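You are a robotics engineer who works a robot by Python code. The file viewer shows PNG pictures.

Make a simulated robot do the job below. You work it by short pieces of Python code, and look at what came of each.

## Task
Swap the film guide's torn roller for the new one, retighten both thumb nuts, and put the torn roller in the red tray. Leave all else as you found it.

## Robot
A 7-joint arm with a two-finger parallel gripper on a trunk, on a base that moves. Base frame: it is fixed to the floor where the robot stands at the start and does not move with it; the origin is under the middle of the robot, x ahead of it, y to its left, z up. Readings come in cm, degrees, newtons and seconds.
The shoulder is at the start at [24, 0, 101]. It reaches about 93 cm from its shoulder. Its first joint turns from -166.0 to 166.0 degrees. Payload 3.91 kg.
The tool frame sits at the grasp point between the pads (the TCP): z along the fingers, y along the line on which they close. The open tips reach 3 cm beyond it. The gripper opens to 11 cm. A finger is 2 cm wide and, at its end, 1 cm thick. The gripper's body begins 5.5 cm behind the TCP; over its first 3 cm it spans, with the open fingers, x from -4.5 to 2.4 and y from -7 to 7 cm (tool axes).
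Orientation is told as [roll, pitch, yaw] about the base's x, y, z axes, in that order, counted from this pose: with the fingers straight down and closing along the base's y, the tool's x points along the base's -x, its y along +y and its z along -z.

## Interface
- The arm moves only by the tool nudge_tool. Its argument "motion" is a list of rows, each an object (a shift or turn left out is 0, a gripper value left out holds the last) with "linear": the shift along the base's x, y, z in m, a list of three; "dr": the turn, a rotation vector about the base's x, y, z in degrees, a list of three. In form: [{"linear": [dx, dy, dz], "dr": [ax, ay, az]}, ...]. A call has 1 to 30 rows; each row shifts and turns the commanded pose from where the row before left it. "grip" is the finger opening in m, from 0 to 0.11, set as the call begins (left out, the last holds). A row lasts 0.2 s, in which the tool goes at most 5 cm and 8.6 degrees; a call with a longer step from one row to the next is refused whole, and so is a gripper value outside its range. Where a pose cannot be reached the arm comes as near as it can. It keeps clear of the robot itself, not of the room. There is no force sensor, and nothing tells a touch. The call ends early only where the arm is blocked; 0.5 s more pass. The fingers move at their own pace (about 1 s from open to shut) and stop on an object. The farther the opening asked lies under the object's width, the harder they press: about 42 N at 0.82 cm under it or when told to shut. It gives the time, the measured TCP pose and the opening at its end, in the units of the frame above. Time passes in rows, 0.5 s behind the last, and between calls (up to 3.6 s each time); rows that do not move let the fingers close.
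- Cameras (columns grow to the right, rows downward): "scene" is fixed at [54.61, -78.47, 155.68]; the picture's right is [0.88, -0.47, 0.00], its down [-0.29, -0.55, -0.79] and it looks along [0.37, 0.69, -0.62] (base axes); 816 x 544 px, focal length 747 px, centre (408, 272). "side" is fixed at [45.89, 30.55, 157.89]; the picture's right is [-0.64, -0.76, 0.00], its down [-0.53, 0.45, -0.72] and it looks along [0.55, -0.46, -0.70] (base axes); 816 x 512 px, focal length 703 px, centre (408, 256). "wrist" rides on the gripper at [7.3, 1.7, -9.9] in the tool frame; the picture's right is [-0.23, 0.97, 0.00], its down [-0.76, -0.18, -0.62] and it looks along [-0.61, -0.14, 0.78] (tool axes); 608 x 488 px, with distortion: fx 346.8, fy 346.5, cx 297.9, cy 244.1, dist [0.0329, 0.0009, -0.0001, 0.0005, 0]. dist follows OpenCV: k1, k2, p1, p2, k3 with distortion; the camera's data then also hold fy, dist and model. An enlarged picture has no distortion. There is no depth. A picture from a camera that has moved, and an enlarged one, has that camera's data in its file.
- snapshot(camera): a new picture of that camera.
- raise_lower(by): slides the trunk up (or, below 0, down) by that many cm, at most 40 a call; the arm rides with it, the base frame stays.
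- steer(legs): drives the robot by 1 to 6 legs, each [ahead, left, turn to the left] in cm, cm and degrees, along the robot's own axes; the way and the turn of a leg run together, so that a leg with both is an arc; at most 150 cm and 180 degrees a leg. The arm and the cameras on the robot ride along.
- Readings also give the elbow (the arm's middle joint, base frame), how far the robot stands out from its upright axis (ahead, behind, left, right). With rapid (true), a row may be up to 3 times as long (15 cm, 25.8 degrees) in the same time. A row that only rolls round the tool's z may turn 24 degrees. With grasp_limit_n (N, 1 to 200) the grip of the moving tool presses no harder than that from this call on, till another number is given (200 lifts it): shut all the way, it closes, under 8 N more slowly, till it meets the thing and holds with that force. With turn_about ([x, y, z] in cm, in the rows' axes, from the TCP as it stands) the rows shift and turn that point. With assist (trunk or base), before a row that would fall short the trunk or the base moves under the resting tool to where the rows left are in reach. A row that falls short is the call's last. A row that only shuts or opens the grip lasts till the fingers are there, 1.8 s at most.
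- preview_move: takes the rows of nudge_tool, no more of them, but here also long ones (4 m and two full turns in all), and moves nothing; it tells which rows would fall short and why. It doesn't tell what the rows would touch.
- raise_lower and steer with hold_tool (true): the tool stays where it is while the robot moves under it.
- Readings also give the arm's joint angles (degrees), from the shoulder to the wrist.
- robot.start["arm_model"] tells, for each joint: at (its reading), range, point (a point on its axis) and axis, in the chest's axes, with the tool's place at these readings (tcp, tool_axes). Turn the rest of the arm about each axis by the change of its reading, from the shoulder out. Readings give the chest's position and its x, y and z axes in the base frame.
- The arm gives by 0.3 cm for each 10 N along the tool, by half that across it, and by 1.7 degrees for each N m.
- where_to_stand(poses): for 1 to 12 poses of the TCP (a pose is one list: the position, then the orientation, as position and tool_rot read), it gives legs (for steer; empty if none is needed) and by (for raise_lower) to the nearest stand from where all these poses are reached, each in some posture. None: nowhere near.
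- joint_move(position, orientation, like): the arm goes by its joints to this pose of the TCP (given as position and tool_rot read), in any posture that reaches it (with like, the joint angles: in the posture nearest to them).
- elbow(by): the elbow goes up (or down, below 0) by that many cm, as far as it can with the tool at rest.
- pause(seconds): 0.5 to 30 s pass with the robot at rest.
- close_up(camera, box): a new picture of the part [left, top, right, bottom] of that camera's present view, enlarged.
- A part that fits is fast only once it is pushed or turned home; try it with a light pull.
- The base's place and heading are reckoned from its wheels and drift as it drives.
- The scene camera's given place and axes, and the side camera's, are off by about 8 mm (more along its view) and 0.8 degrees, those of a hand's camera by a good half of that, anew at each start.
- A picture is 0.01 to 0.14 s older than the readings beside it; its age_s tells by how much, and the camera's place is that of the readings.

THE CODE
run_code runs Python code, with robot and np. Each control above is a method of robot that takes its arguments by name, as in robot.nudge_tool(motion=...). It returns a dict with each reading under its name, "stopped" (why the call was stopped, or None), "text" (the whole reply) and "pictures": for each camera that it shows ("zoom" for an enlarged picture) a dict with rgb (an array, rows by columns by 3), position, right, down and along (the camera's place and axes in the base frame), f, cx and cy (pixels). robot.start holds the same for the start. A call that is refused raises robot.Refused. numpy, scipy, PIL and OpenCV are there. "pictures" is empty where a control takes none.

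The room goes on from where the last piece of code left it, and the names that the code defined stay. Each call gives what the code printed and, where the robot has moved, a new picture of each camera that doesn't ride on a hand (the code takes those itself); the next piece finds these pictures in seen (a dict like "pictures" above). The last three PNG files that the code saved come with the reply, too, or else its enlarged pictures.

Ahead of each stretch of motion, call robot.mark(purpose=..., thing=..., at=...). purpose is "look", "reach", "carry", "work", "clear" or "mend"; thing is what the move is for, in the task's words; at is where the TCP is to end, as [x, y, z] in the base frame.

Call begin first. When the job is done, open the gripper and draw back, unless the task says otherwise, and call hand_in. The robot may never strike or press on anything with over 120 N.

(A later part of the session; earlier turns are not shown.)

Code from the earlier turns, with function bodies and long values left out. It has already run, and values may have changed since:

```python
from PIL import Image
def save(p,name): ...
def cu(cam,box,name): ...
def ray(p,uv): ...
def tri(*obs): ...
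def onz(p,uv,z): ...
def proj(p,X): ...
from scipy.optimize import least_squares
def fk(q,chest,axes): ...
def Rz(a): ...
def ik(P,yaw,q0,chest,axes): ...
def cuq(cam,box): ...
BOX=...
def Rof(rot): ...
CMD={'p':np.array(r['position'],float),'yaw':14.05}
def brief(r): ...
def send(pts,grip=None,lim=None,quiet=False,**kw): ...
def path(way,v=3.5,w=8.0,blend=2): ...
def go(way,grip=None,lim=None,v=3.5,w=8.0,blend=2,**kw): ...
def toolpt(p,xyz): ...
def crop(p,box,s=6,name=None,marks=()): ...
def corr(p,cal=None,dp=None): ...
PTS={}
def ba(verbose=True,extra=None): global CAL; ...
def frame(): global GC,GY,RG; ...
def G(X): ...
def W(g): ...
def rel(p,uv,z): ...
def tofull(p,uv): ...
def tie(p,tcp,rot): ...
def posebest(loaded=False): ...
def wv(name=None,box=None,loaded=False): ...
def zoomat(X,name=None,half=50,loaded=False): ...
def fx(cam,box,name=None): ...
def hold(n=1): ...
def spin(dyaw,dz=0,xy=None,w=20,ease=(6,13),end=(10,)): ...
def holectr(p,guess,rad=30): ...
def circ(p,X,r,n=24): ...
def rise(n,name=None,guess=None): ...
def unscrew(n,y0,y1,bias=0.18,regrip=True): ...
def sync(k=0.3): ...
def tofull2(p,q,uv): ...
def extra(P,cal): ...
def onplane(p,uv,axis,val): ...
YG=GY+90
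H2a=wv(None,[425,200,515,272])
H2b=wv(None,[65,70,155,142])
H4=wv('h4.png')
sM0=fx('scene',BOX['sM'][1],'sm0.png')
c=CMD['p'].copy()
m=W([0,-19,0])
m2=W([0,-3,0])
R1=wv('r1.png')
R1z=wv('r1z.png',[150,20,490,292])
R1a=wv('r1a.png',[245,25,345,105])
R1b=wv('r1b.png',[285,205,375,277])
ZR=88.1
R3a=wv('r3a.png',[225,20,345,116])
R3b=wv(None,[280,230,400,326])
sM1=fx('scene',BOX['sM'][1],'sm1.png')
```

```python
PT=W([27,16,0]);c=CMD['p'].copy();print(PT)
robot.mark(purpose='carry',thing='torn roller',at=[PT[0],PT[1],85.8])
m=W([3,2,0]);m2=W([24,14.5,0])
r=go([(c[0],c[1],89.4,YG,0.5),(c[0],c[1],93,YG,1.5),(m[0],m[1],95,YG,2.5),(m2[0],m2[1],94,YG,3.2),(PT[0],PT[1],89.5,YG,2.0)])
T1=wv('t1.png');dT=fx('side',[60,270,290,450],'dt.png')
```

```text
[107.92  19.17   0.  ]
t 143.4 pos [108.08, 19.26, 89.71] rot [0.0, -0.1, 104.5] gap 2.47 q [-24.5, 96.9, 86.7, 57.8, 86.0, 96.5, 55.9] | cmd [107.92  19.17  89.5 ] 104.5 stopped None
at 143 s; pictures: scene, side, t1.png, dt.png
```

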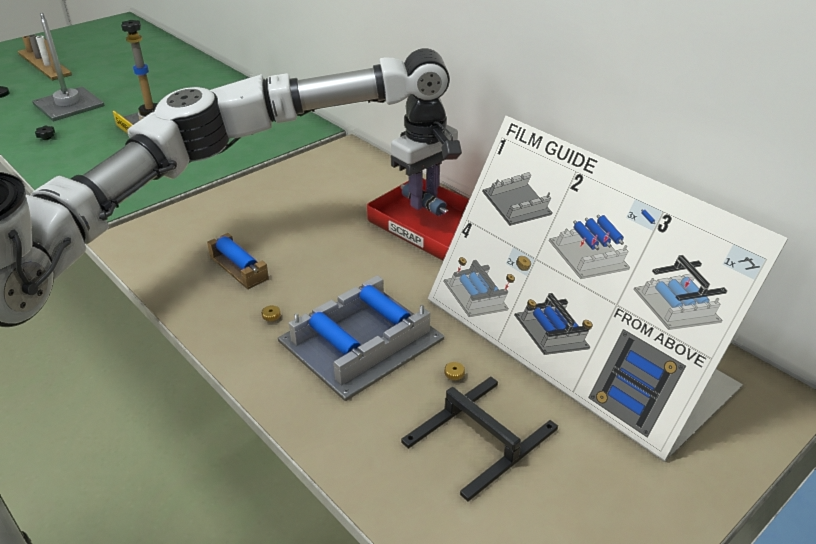

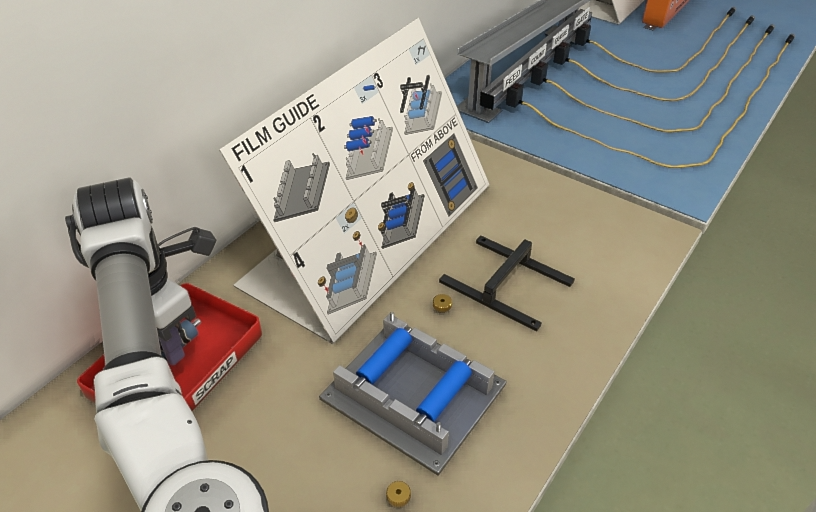

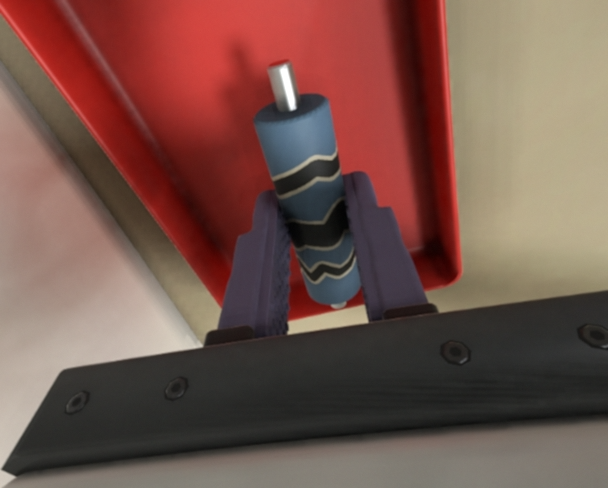

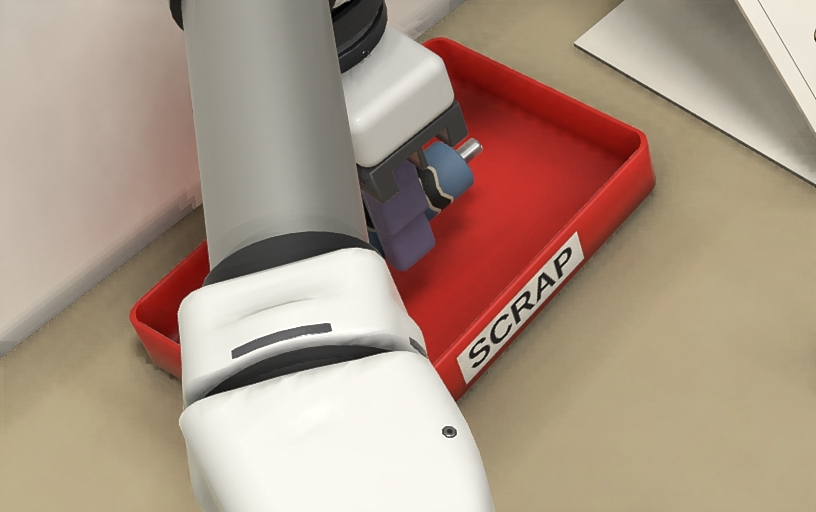

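```python
print([G(onz(corr(T1),uv,85)) for uv in ((455,275),(440,0),(380,297),(215,295))])
sync(0.5)
PT=W([27.3,15,0])
r=go([(PT[0],PT[1],86.6,YG,1.2),(PT[0],PT[1],85.7,YG,0.35)])
T2=wv(None,loaded=True)
robot.mark(purpose='clear',thing='torn roller',at=[PT[0],PT[1],92])
if not r['stopped']: r=send(hold(),grip=4.2)
T3=wv('t3.png')
sN=fx('scene',[195,225,285,295],'sn.png')
dG1=fx('side',BOX['dG'][1])
```

```text
[array([20.5 , 23.73, 85.  ]), array([21.53, 10.31, 85.  ]), array([24.8 , 24.61, 85.  ]), array([34.49, 22.11, 85.  ])]
t 145.0 pos [108.58, 18.15, 85.82] rot [-0.2, -0.1, 104.5] gap 2.47 q [-23.7, 94.1, 88.4, 58.4, 87.6, 93.4, 54.8] | cmd [108.46  18.28  85.7 ] 104.5 stopped None
t 146.0 pos [108.48, 18.05, 85.67] rot [-0.2, -0.1, 104.5] gap 4.18 q [-23.9, 94.0, 88.4, 58.8, 87.6, 93.2, 54.5] | cmd [108.46  18.28  85.7 ] 104.5 stopped None
at 146 s; pictures: scene, side, t3.png, sn.png
```

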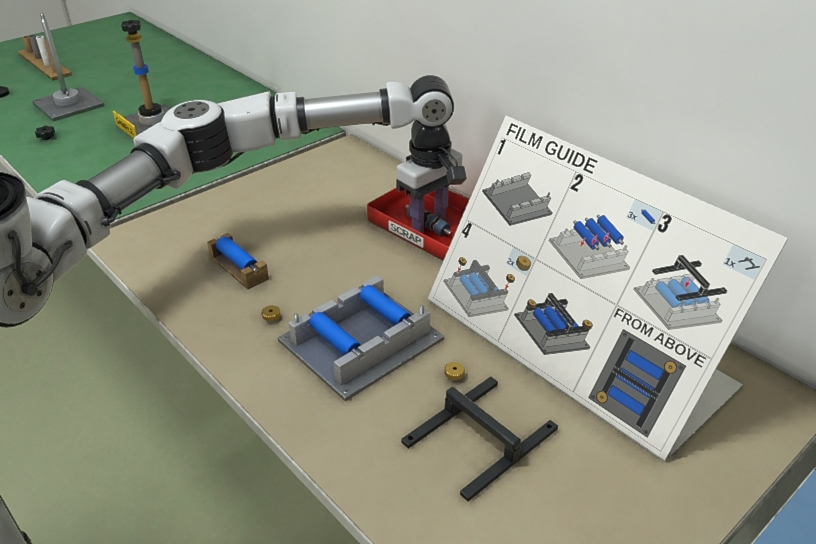

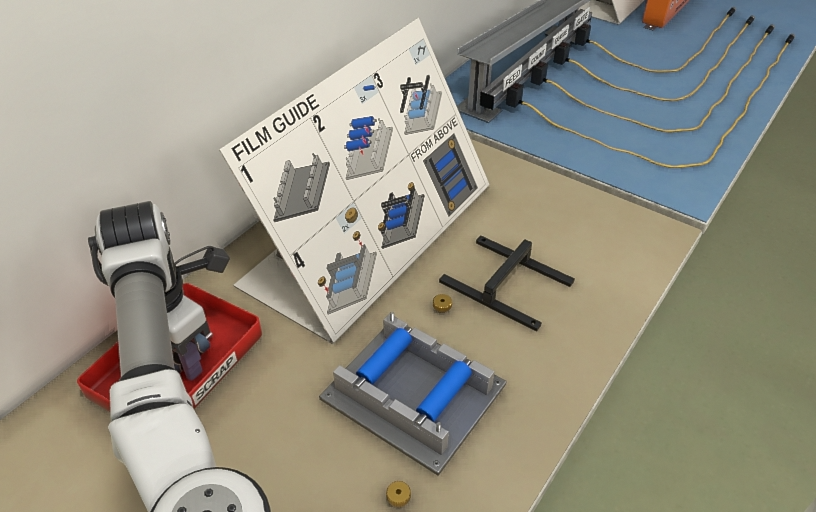

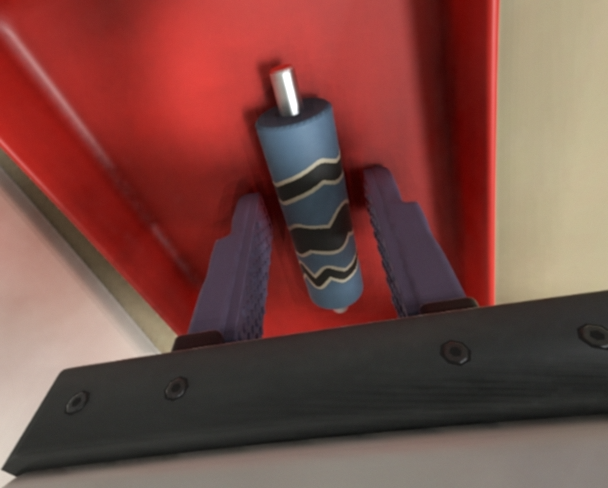

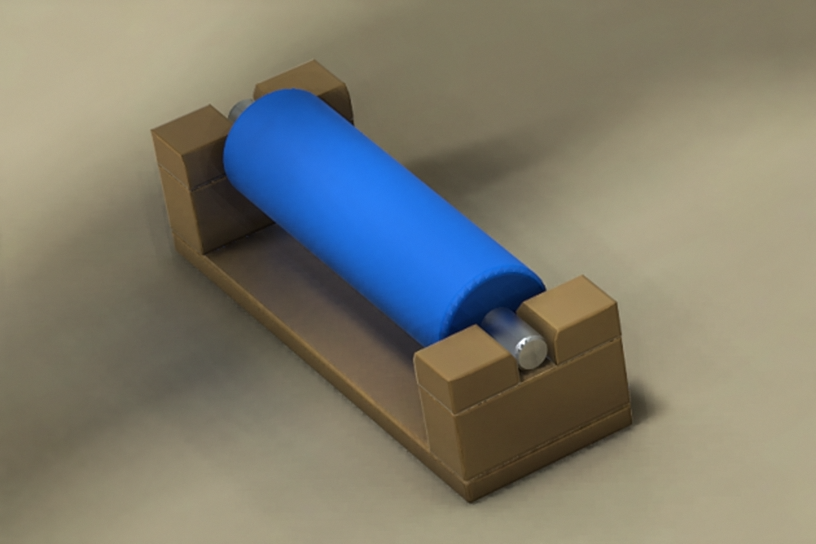

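```python
cn=corr(sN)
k1,k2,k3=[onz(cn,uv,81.97) for uv in ((471,503),(633,424),(176,253))]
print(k1,k2,k3,np.degrees(np.arctan2(*(k3-k1)[1::-1])),np.degrees(np.arctan2(*(k2-k1)[1::-1])))
NC=(k2+k3)/2;YN=np.degrees(np.arctan2(*(k3-k1)[1::-1]))
print(onplane(sN,(532,353),1,G((k1+k2)/2)[1]+0.15),G(NC))
sync();c=CMD['p'].copy()
robot.mark(purpose='reach',thing='new roller',at=[NC[0],NC[1],91])
r=go([(c[0],c[1],90.5,YG,1.8),(c[0]-5,c[1]+0.6,93.5,YG,3),(NC[0]+3,NC[1]-0.3,93.5,YN,3.8),(NC[0],NC[1],91,YN,2)])
N1=wv('n1.png');N1a=wv('n1a.png',[235,25,345,113]);N1b=wv('n1b.png',[280,200,390,288])
```

```text
[74.78 15.85 81.97] [78.58 16.84 81.97] [71.8  27.05 81.97] 104.9421597899787 14.540160855038538
[-3.96 21.25 84.74] [-3.99 26.89 81.97]
t 149.5 pos [75.25, 21.96, 91.0] rot [0.0, -0.2, 105.0] gap 4.18 q [-75.6, 98.5, 75.5, 130.7, 74.2, 95.4, 32.2] | cmd [75.19 21.94 91.  ] 104.9 stopped None
at 149 s; pictures: scene, side, n1.png, n1a.png, n1b.png
```

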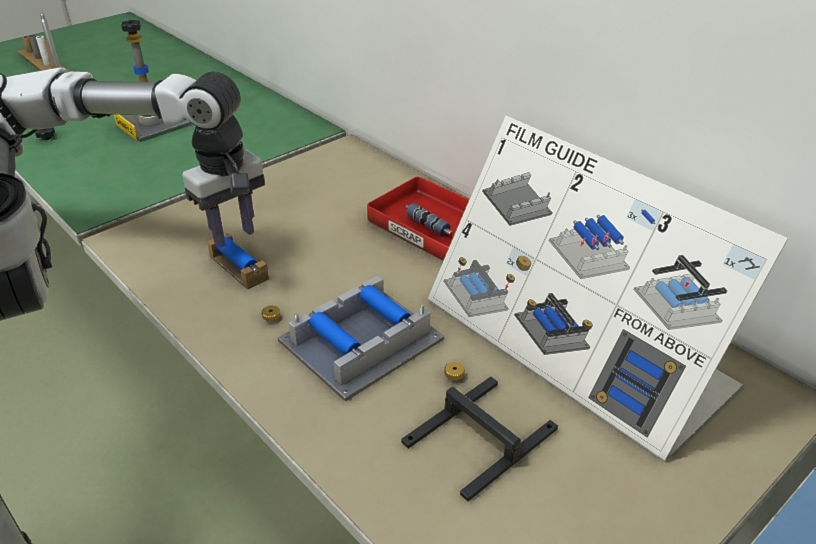

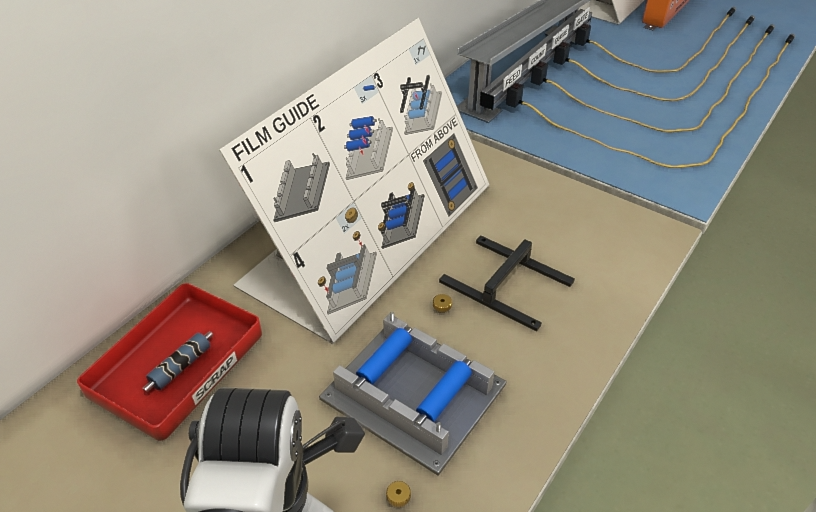

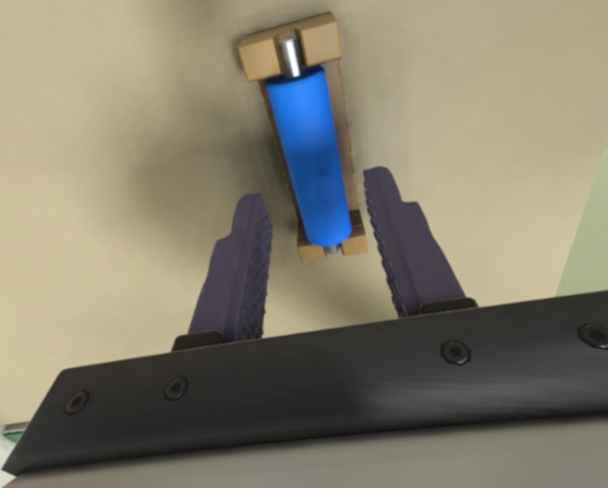

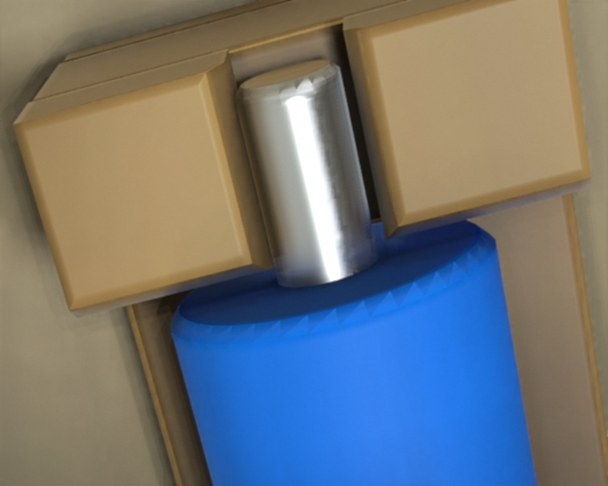

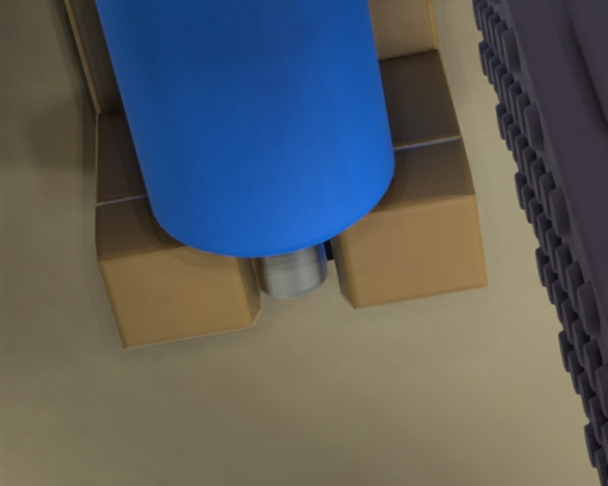

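```python
pn,e=tri((corr(N1a),(285,75)),(corr(sN),(532,353)));print('new pin',pn,G(pn),e)
po,e=tri((corr(R1a),(220,118)),(corr(sM0),(586,509)));print('old pin',po,G(po),e)
po3,e=tri((corr(R3a),(275,218)),(corr(sM1),(586,509)));print('old pin3',G(po3),e,'in hand',Rof(R3a['rot']).T@(po3-R3a['tcp']))
# axis direction from far pins
fo=onz(corr(R1b),(314,325),po[2]);fn=onz(corr(N1b),(294,268),pn[2]);po_=onz(corr(R1a),(220,118),po[2]);pn_=onz(corr(N1a),(285,75),pn[2])
print(np.degrees(np.arctan2(*(fo-po_)[1::-1])),np.linalg.norm(fo-po_),np.degrees(np.arctan2(*(fn-pn_)[1::-1])),np.linalg.norm(fn-pn_),(fn+pn_)/2,G((fo+po_)/2))
```

```text
new pin [76.58 16.42 84.8 ] [-4.03 21.19 84.8 ] [0.04 0.04]
old pin [87.29 -8.47 85.86] [ 0.1  -5.59 85.86] [0. 0.]
old pin3 [ 0.01 -5.69 85.99] [0. 0.] in hand [5.64 0.02 2.13]
104.62621097682603 11.361529114985302 104.55467074741665 11.19048553882582 [75.14 21.84 84.8 ] [ 0.09  0.09 85.86]
at 149 s; pictures: none, as the robot has not moved
```

```python
CMD['p']=N1['tcp'].copy();CMD['yaw']=float(N1['rot'][2])
robot.mark(purpose='reach',thing='new roller',at=[75.16,21.9,86.93])
r=go([(75.16,21.9,89.5,104.55,1.2),(75.16,21.9,86.93,104.55,1.2)],grip=3.5)
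r=send(hold(),grip=1.5)
N2=wv('n2.png');N2a=wv(None,[225,20,345,116]);N2b=wv(None,[280,230,400,326])
Image.fromarray(np.vstack([np.hstack([R3a['rgb'],N2a['rgb']]),np.hstack([R3b['rgb'],N2b['rgb']])])).save('cmp.png')
```

```text
t 150.9 pos [75.2, 22.01, 86.77] rot [0.1, -0.2, 104.4] gap 3.48 q [-75.7, 95.8, 81.5, 132.7, 80.1, 92.4, 32.0] | cmd [75.16 21.9  86.93] 104.5 stopped None
t 151.7 pos [75.18, 22.01, 86.75] rot [0.1, -0.2, 104.4] gap 2.5 q [-75.8, 95.8, 81.6, 132.7, 80.2, 92.4, 32.0] | cmd [75.16 21.9  86.93] 104.5 stopped None
at 152 s; pictures: scene, side, n2.png, cmp.png
```

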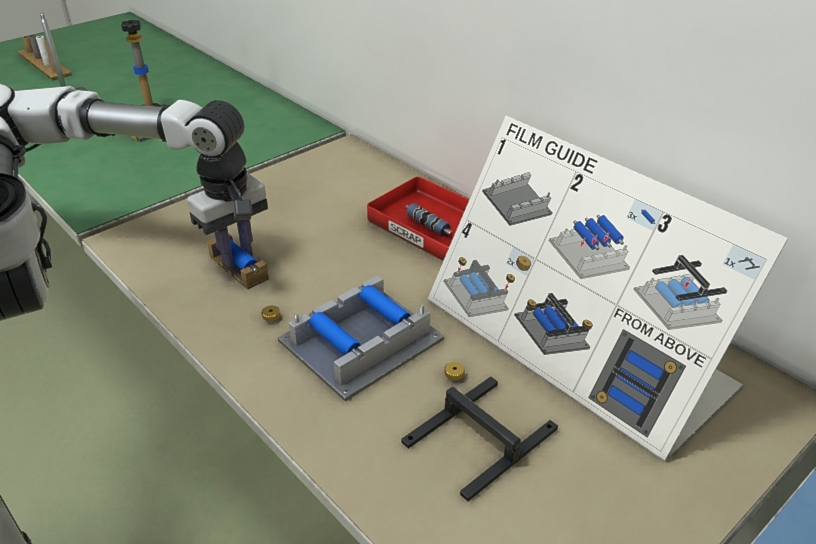

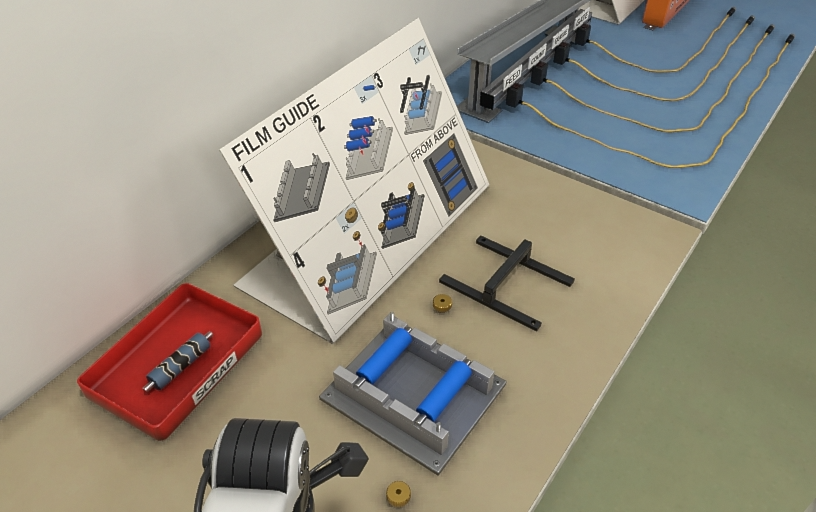

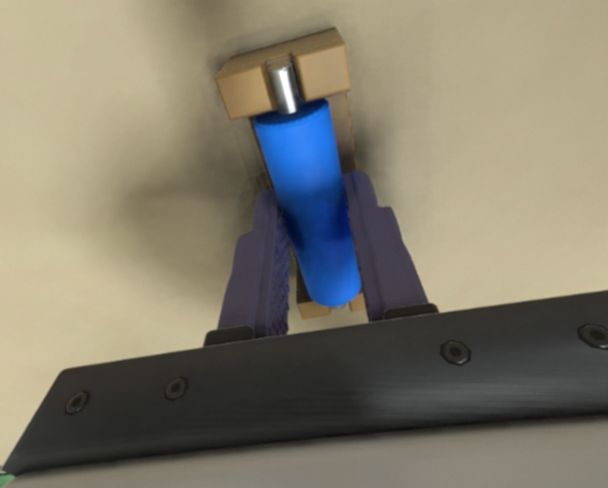

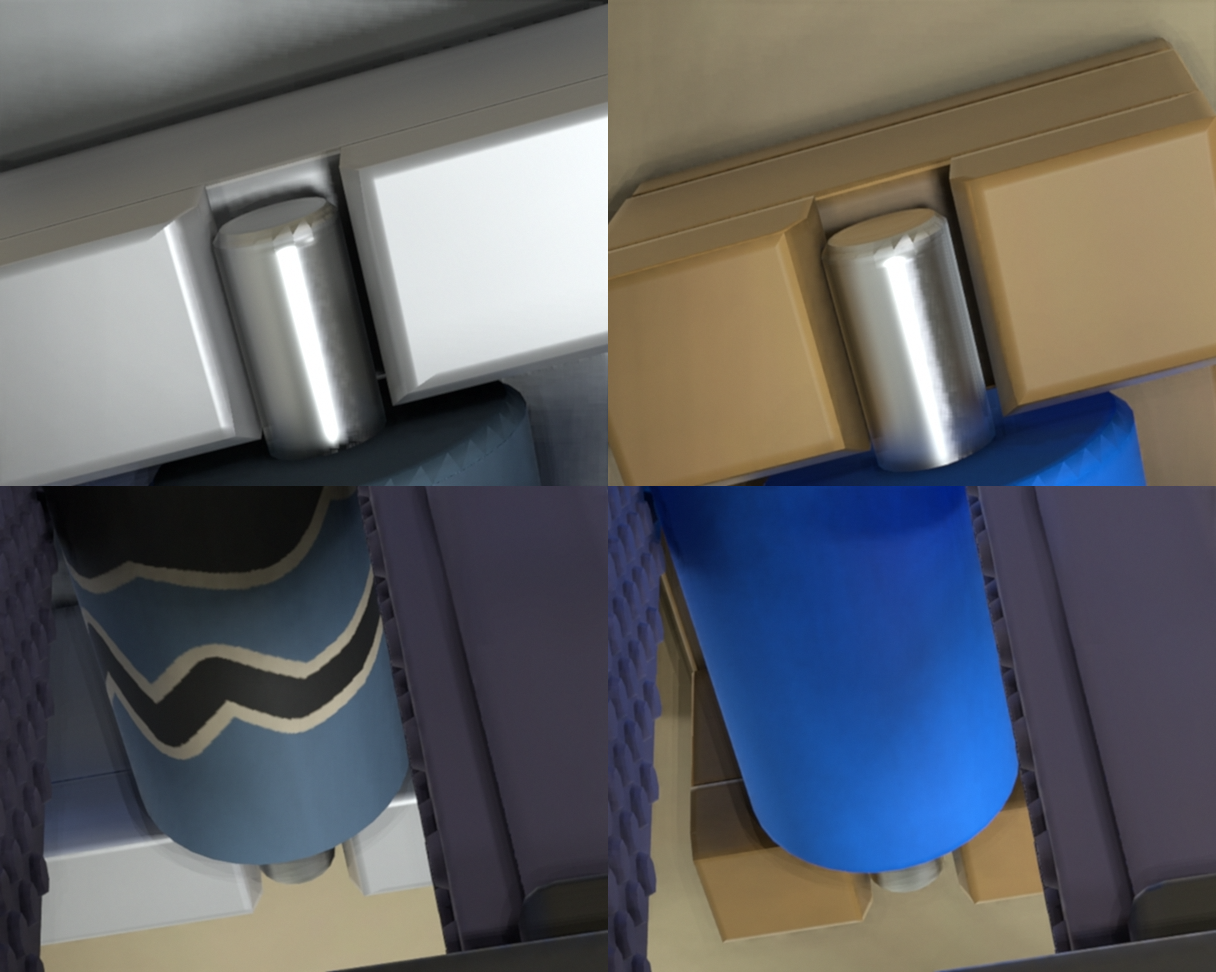

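```python
sync();c=CMD['p'].copy()
robot.mark(purpose='carry',thing='new roller',at=[GC[0],GC[1],ZR])
m=W([-3.5,23,0]);m2=W([-0.3,2.5,0]);g=W([0,-0.07,0])
r=go([(c[0],c[1],88.3,YG,0.5),(c[0],c[1],91,YG,1.4),(m[0],m[1],93.6,YG,2.5),(m2[0],m2[1],93.6,YG,3.2),(g[0],g[1],92,YG,1.6),(g[0],g[1],90.3,YG,0.9)])
N3=wv('n3.png');N3a=wv('n3a.png',[225,20,345,116]);N3b=zoomat(PTS['studA'],half=45);N3c=zoomat(PTS['studB'],half=45);N3d=zoomat(PTS['s4'],half=45)
Image.fromarray(np.hstack([N3b['rgb'],N3c['rgb']])).save('hs.png')
print(proj(corr(N3b),PTS['studA']),proj(corr(N3c),PTS['studB']),proj(corr(N3c),PTS['s4']))
sM2=fx('scene',BOX['sM'][1])
```

```text
t 155.7 pos [85.95, -3.25, 90.2] rot [0.1, -0.2, 104.4] gap 2.5 q [-29.2, 106.5, 86.0, 113.4, 73.3, 87.3, 5.2] | cmd [85.81 -3.16 90.3 ] 104.5 stopped None
[310.74 245.1 ] [306.84 249.55] [ 342.05 -272.05]
at 156 s; pictures: scene, side, n3.png, n3a.png, hs.png
```

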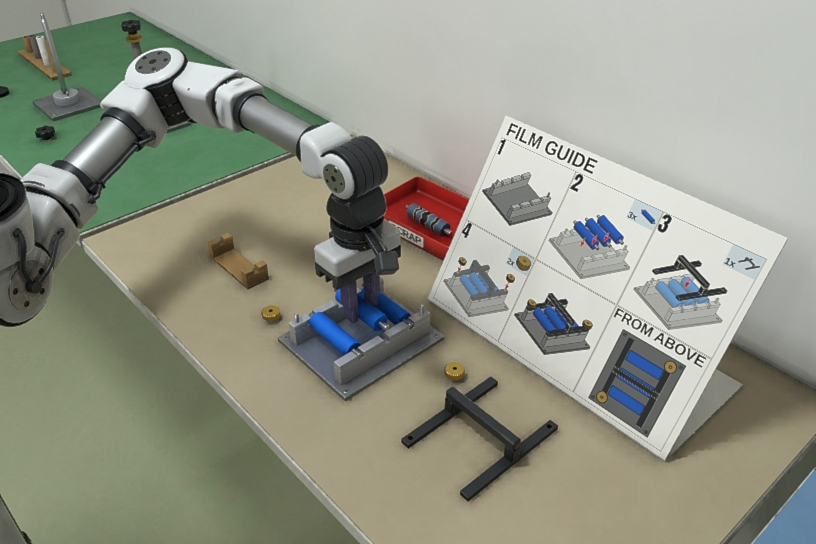

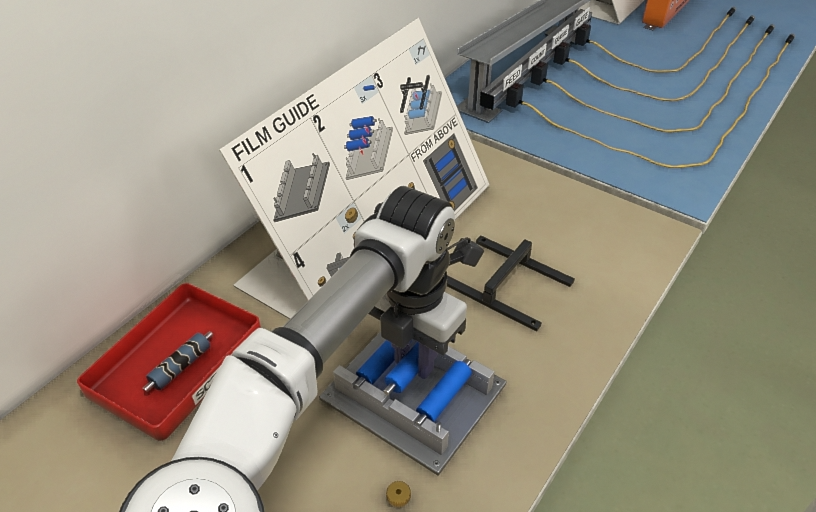

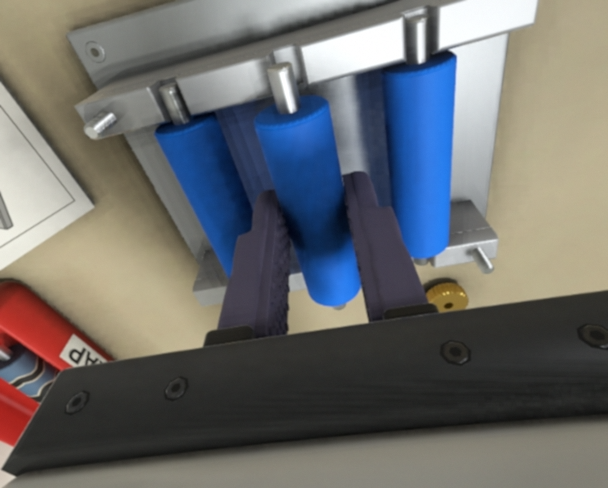

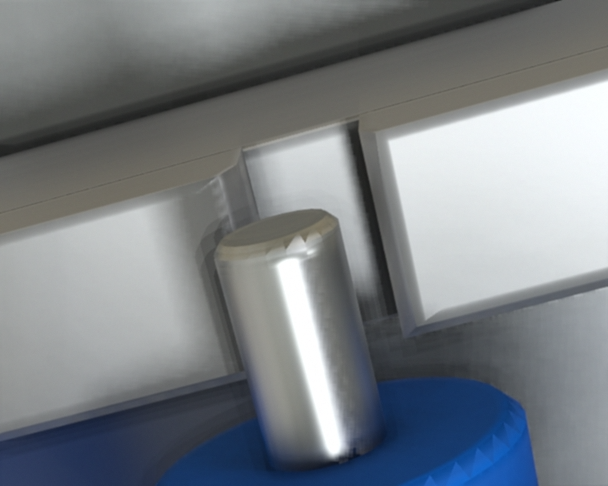

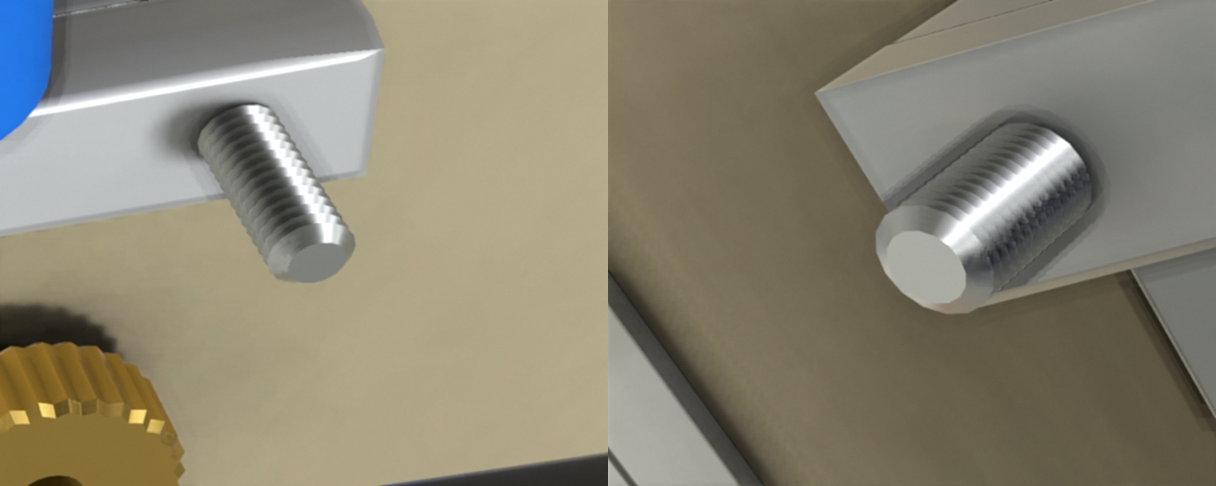

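```python
def solve(obs,sp=0.12,sr=(0.12,0.12,0.25)):
    p0=obs[0][0]
    def f(x):
        res=[]
        for p,X,uv in obs: res+=list((proj(corr(p,dp=x),X)-uv)/1.5)
        return np.r_[res,x[:3]/sp,x[3:]/np.array(sr)]
    s=least_squares(f,np.zeros(6));P=p0['tcp']+s.x[:3];ro=p0['rot']+s.x[3:]
    print('true tcp',P,'G',G(P),'rot',ro,'cmd',CMD['p'],round(CMD['yaw'],2),'res',s.fun[:2*len(obs)]*1.5);return P,ro,s.x
P,ro,x=solve([(N3b,PTS['studA'],(315,262)),(N3c,PTS['studB'],(318,267))])
for uv in ((243,149),(358,120)): print('slot',G(onz(corr(N3a,dp=x),uv,85.55)))
for uv in ((206,187),(339,153)): print('slot ref',G(onz(corr(R3a),uv,85.55)))
print('pin',G(tri((corr(N3a,dp=x),(275,230)),(corr(sM2),proj(corr(sM2),W([0,-5.65,88.15]))))[0]))
sM2=fx('scene',BOX['sM'][1],'sm2.png');print(proj(corr(sM2),W([0,-5.65,88.15])))
```

```text
true tcp [85.92 -3.28 90.21] G [ 0.07 -0.22 90.21] rot [  0.04  -0.12 104.57] cmd [85.81 -3.16 90.3 ] 104.52 res [ 0.01 -0.17 -0.05  0.04]
slot [ 0.41 -5.89 85.55]
slot [-0.45 -5.87 85.55]
slot ref [ 0.43 -5.89 85.55]
slot ref [-0.43 -5.87 85.55]
pin [ 0.   -5.77 88.23]
[582.76 428.75]
at 156 s; pictures: sm2.png
```

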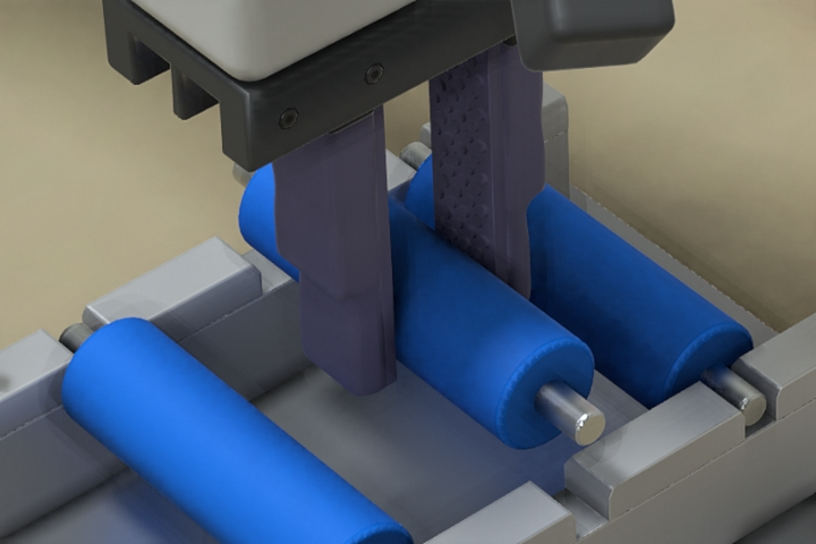

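```python
pin=G(tri((corr(N3a,dp=x),(275,230)),(corr(sM2),(590,429)))[0]);print('pin now',pin,'ref',G(po3))
d=G(po3)-pin;d[0]=0.5*(d[0]-0.07)
CMD['p']=P.copy();tgt=P+RG@d;print(tgt,G(tgt))
r=go([(tgt[0],tgt[1],89.9,YG,0.25),(tgt[0],tgt[1],88.8,YG,0.45),(tgt[0],tgt[1],tgt[2]-0.02,YG,0.25)])
N4a=wv(None,[225,20,345,116],loaded=True);N4b=wv(None,[280,230,400,326],loaded=True)
Image.fromarray(np.vstack([np.hstack([R3a['rgb'],N4a['rgb']]),np.hstack([R3b['rgb'],N4b['rgb']])])).save('cmp.png')
sM3=fx('scene',BOX['sM'][1],'sm3.png')
```

```text
pin now [ 0.05 -5.82 88.23] ref [ 0.01 -5.69 85.99]
[85.83 -3.17 87.97] [ 0.01 -0.09 87.97]
t 157.7 pos [85.79, -2.99, 87.96] rot [0.1, -0.2, 104.4] gap 2.5 q [-29.4, 105.1, 88.3, 114.7, 75.6, 85.5, 4.7] | cmd [85.83 -3.17 87.95] 104.5 stopped None
at 158 s; pictures: scene, side, cmp.png, sm3.png
```

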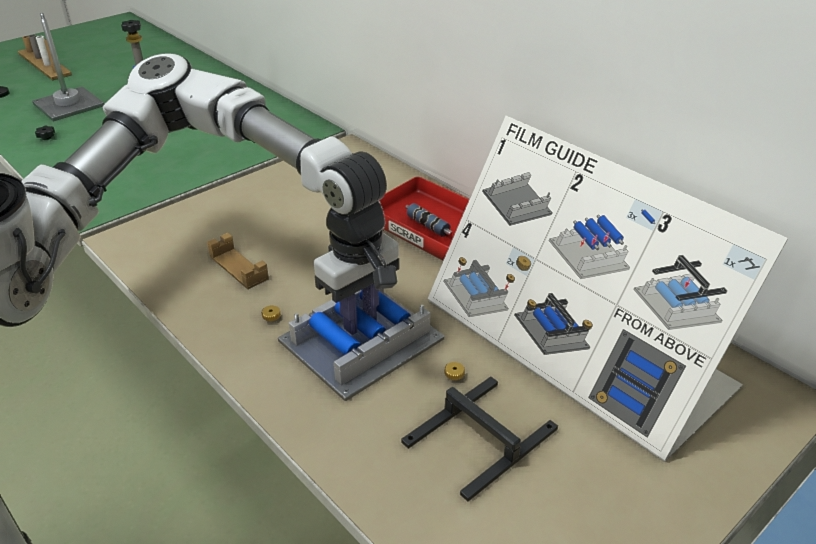

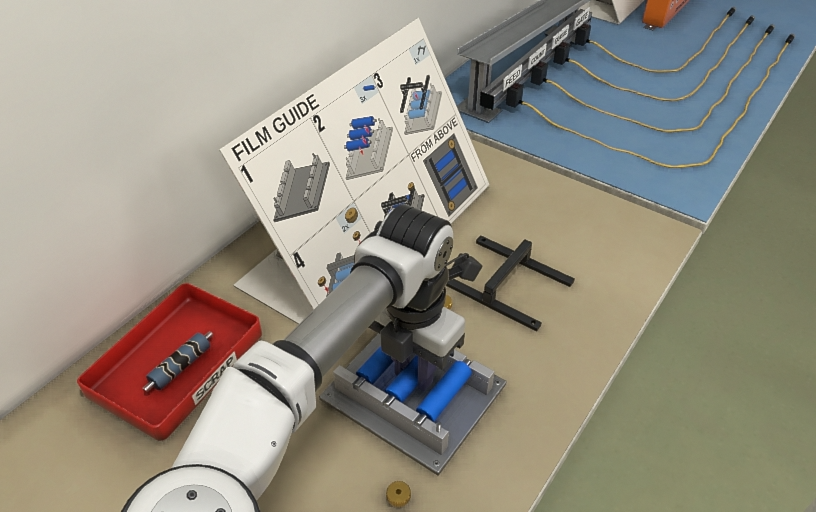

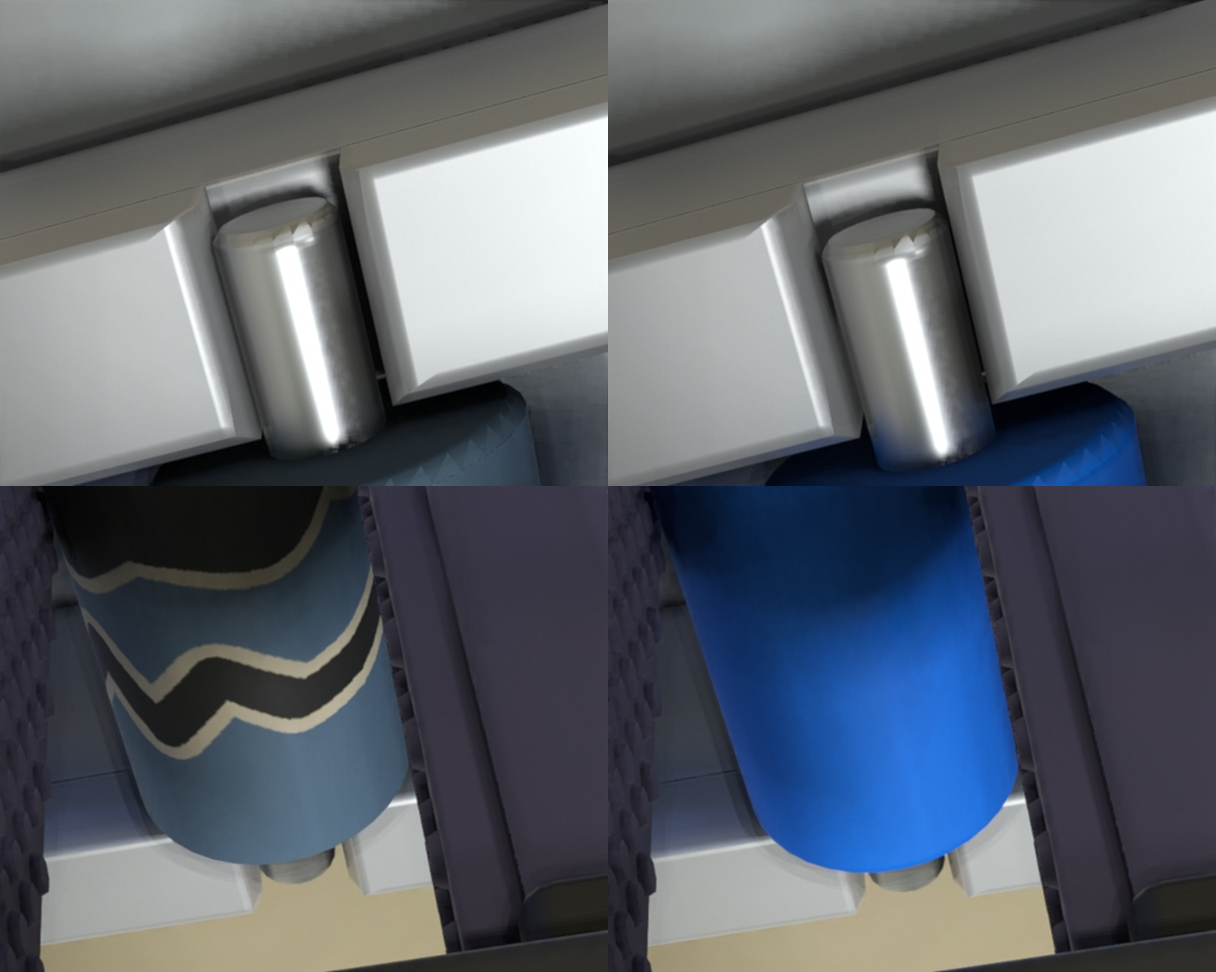

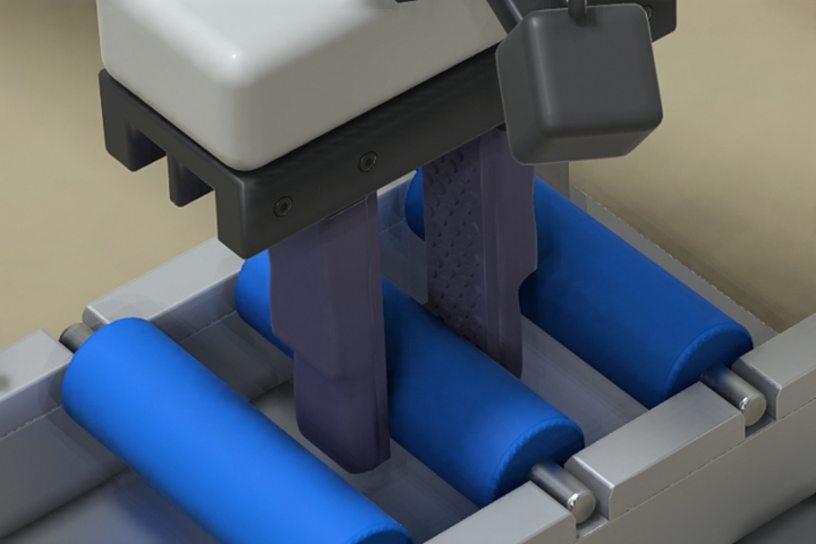

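```python
robot.mark(purpose='clear',thing='new roller',at=[GC[0],GC[1],92])
r=send(hold(),grip=3.4);sync()
c=CMD['p'].copy();m=W([0,-3,0]);m2=W([0,-21,0])
hp=H4['tcp'].copy();print(hp)
robot.mark(purpose='reach',thing='bridge of the film guide',at=[hp[0],hp[1],87.4])
r=go([(c[0],c[1],91.3,YG,1.3),(m[0],m[1],93.3,YG,2.5),(m2[0],m2[1],92.8,YG,3.5),(hp[0],hp[1],90.5,YG,2),(hp[0],hp[1],87.4,YG,1.2)])
H5=wv('h5.png');H5a=wv(None,[425,200,515,272]);H5b=wv(None,[65,70,155,142])
Image.fromarray(np.vstack([np.hstack([H2a['rgb'],H2b['rgb']]),np.hstack([H5a['rgb'],H5b['rgb']])])).save('cmp.png')
sM4=fx('scene',BOX['sG'][1],'sm4.png')
```

```text
t 158.5 pos [85.8, -2.99, 87.96] rot [0.1, -0.2, 104.4] gap 3.37 q [-29.4, 105.1, 88.3, 114.7, 75.6, 85.5, 4.7] | cmd [85.83 -3.17 87.95] 104.5 stopped None
[ 91.86 -26.32  87.29]
t 161.8 pos [91.71, -26.5, 87.53] rot [0.2, -0.3, 104.4] gap 3.37 q [10.4, 103.2, 95.8, 78.4, 75.8, 87.3, 1.8] | cmd [ 91.86 -26.32  87.4 ] 104.5 stopped None
at 162 s; pictures: scene, side, h5.png, cmp.png, sm4.png
```

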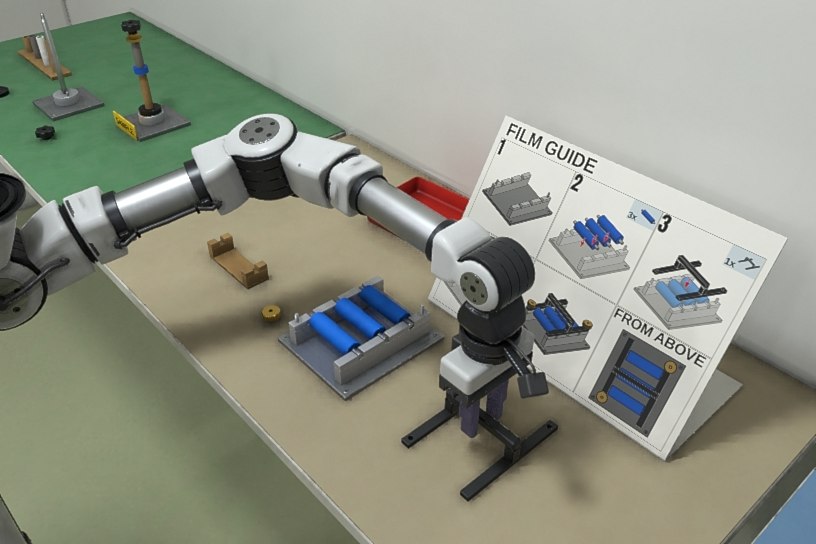

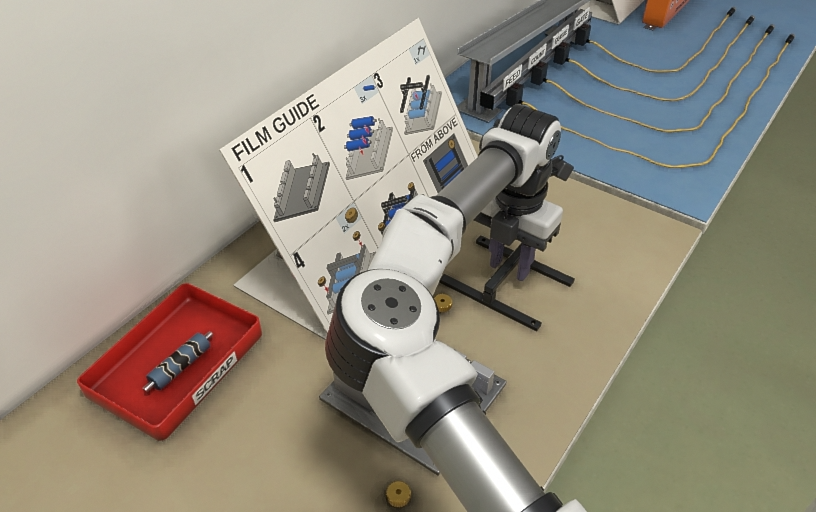

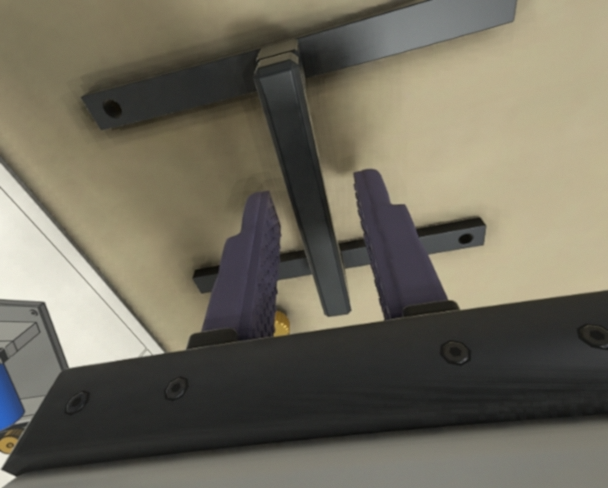

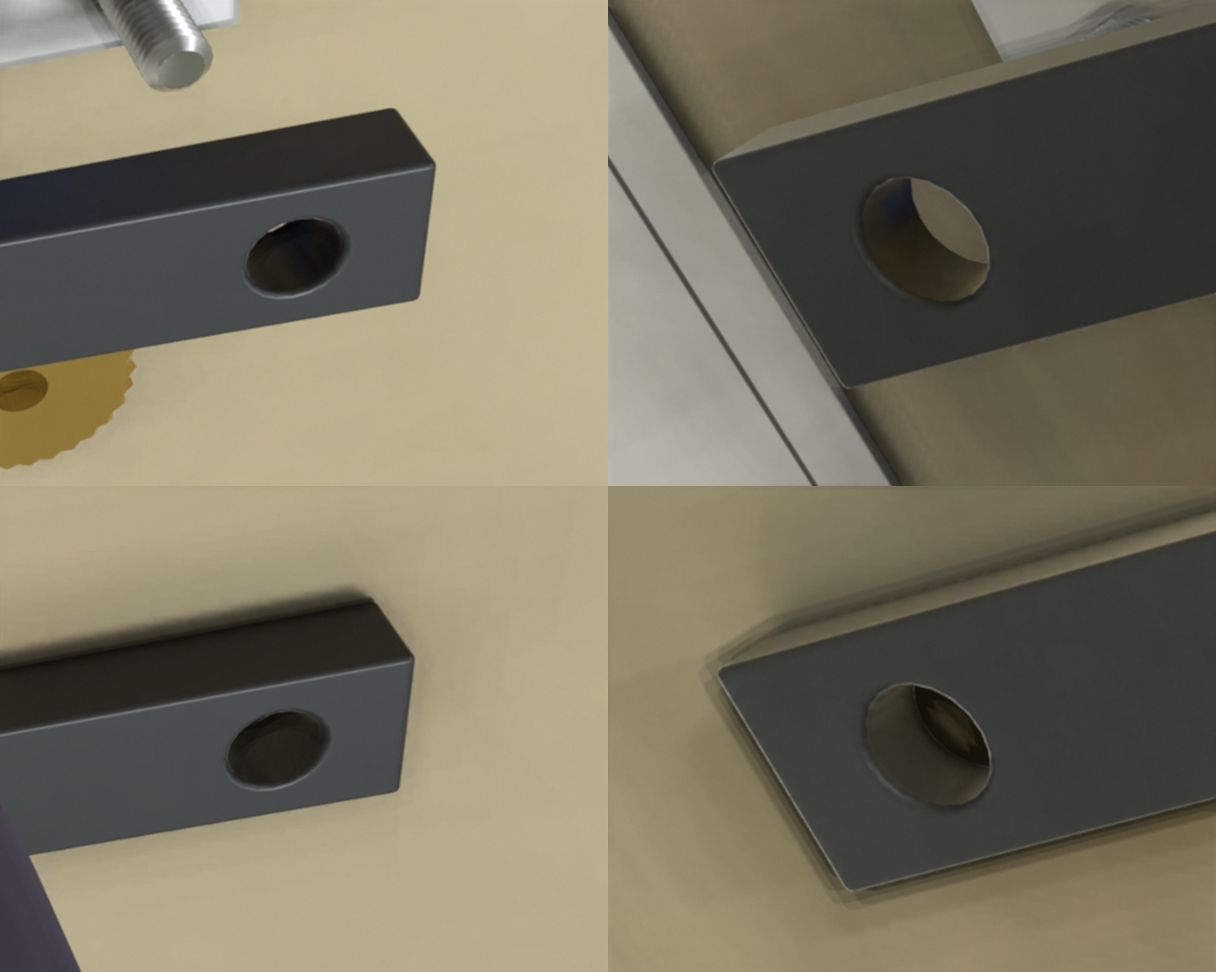

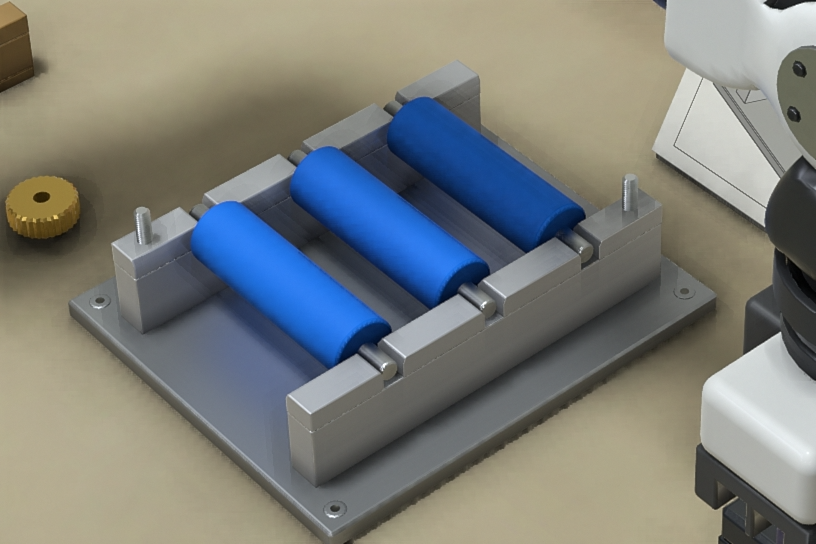

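```python
r=send(hold(),grip=0.3);sync(0.5);c=CMD['p'].copy()
robot.mark(purpose='carry',thing='bridge of the film guide',at=[GC[0],GC[1],91.9])
m=W([0,-21,0]);g=W([0,-0.1,0])
r=go([(c[0],c[1],88.5,YG,0.6),(c[0],c[1],92,YG,1.8),(m[0],m[1],95.5,YG,2.4),(g[0],g[1],95.5,YG,3.0),(g[0],g[1],95.0,YG,0.5)])
H6=wv('h6.png');H6a=wv(None,[425,185,515,257]);H6b=wv(None,[65,70,155,142]);H6c=zoomat(PTS['s4'],half=45)
Image.fromarray(np.vstack([np.hstack([H6a['rgb'],H6b['rgb']]),np.hstack([H6c['rgb'],H2a['rgb']])])).save('cmp.png')
print(proj(corr(H6a),PTS['studA']),proj(corr(H6c),PTS['s4']))
s11A=fx('scene',[262,270,352,330]);s11B=fx('scene',[372,270,462,330])
Image.fromarray(np.hstack([s11A['rgb'],s11B['rgb']])).save('ss.png')
```

```text
t 162.6 pos [91.91, -26.3, 87.44] rot [0.2, -0.2, 104.4] gap 1.33 q [10.3, 103.2, 95.8, 78.4, 75.8, 87.3, 1.9] | cmd [ 91.86 -26.32  87.4 ] 104.5 stopped None
t 166.0 pos [85.66, -3.15, 94.99] rot [0.0, -0.1, 104.4] gap 1.32 q [-30.0, 109.5, 80.9, 111.6, 68.7, 91.0, 6.3] | cmd [85.82 -3.18 95.  ] 104.5 stopped None
[182.32 188.92] [308.67 224.55]
at 166 s; pictures: scene, side, h6.png, cmp.png, ss.png
```

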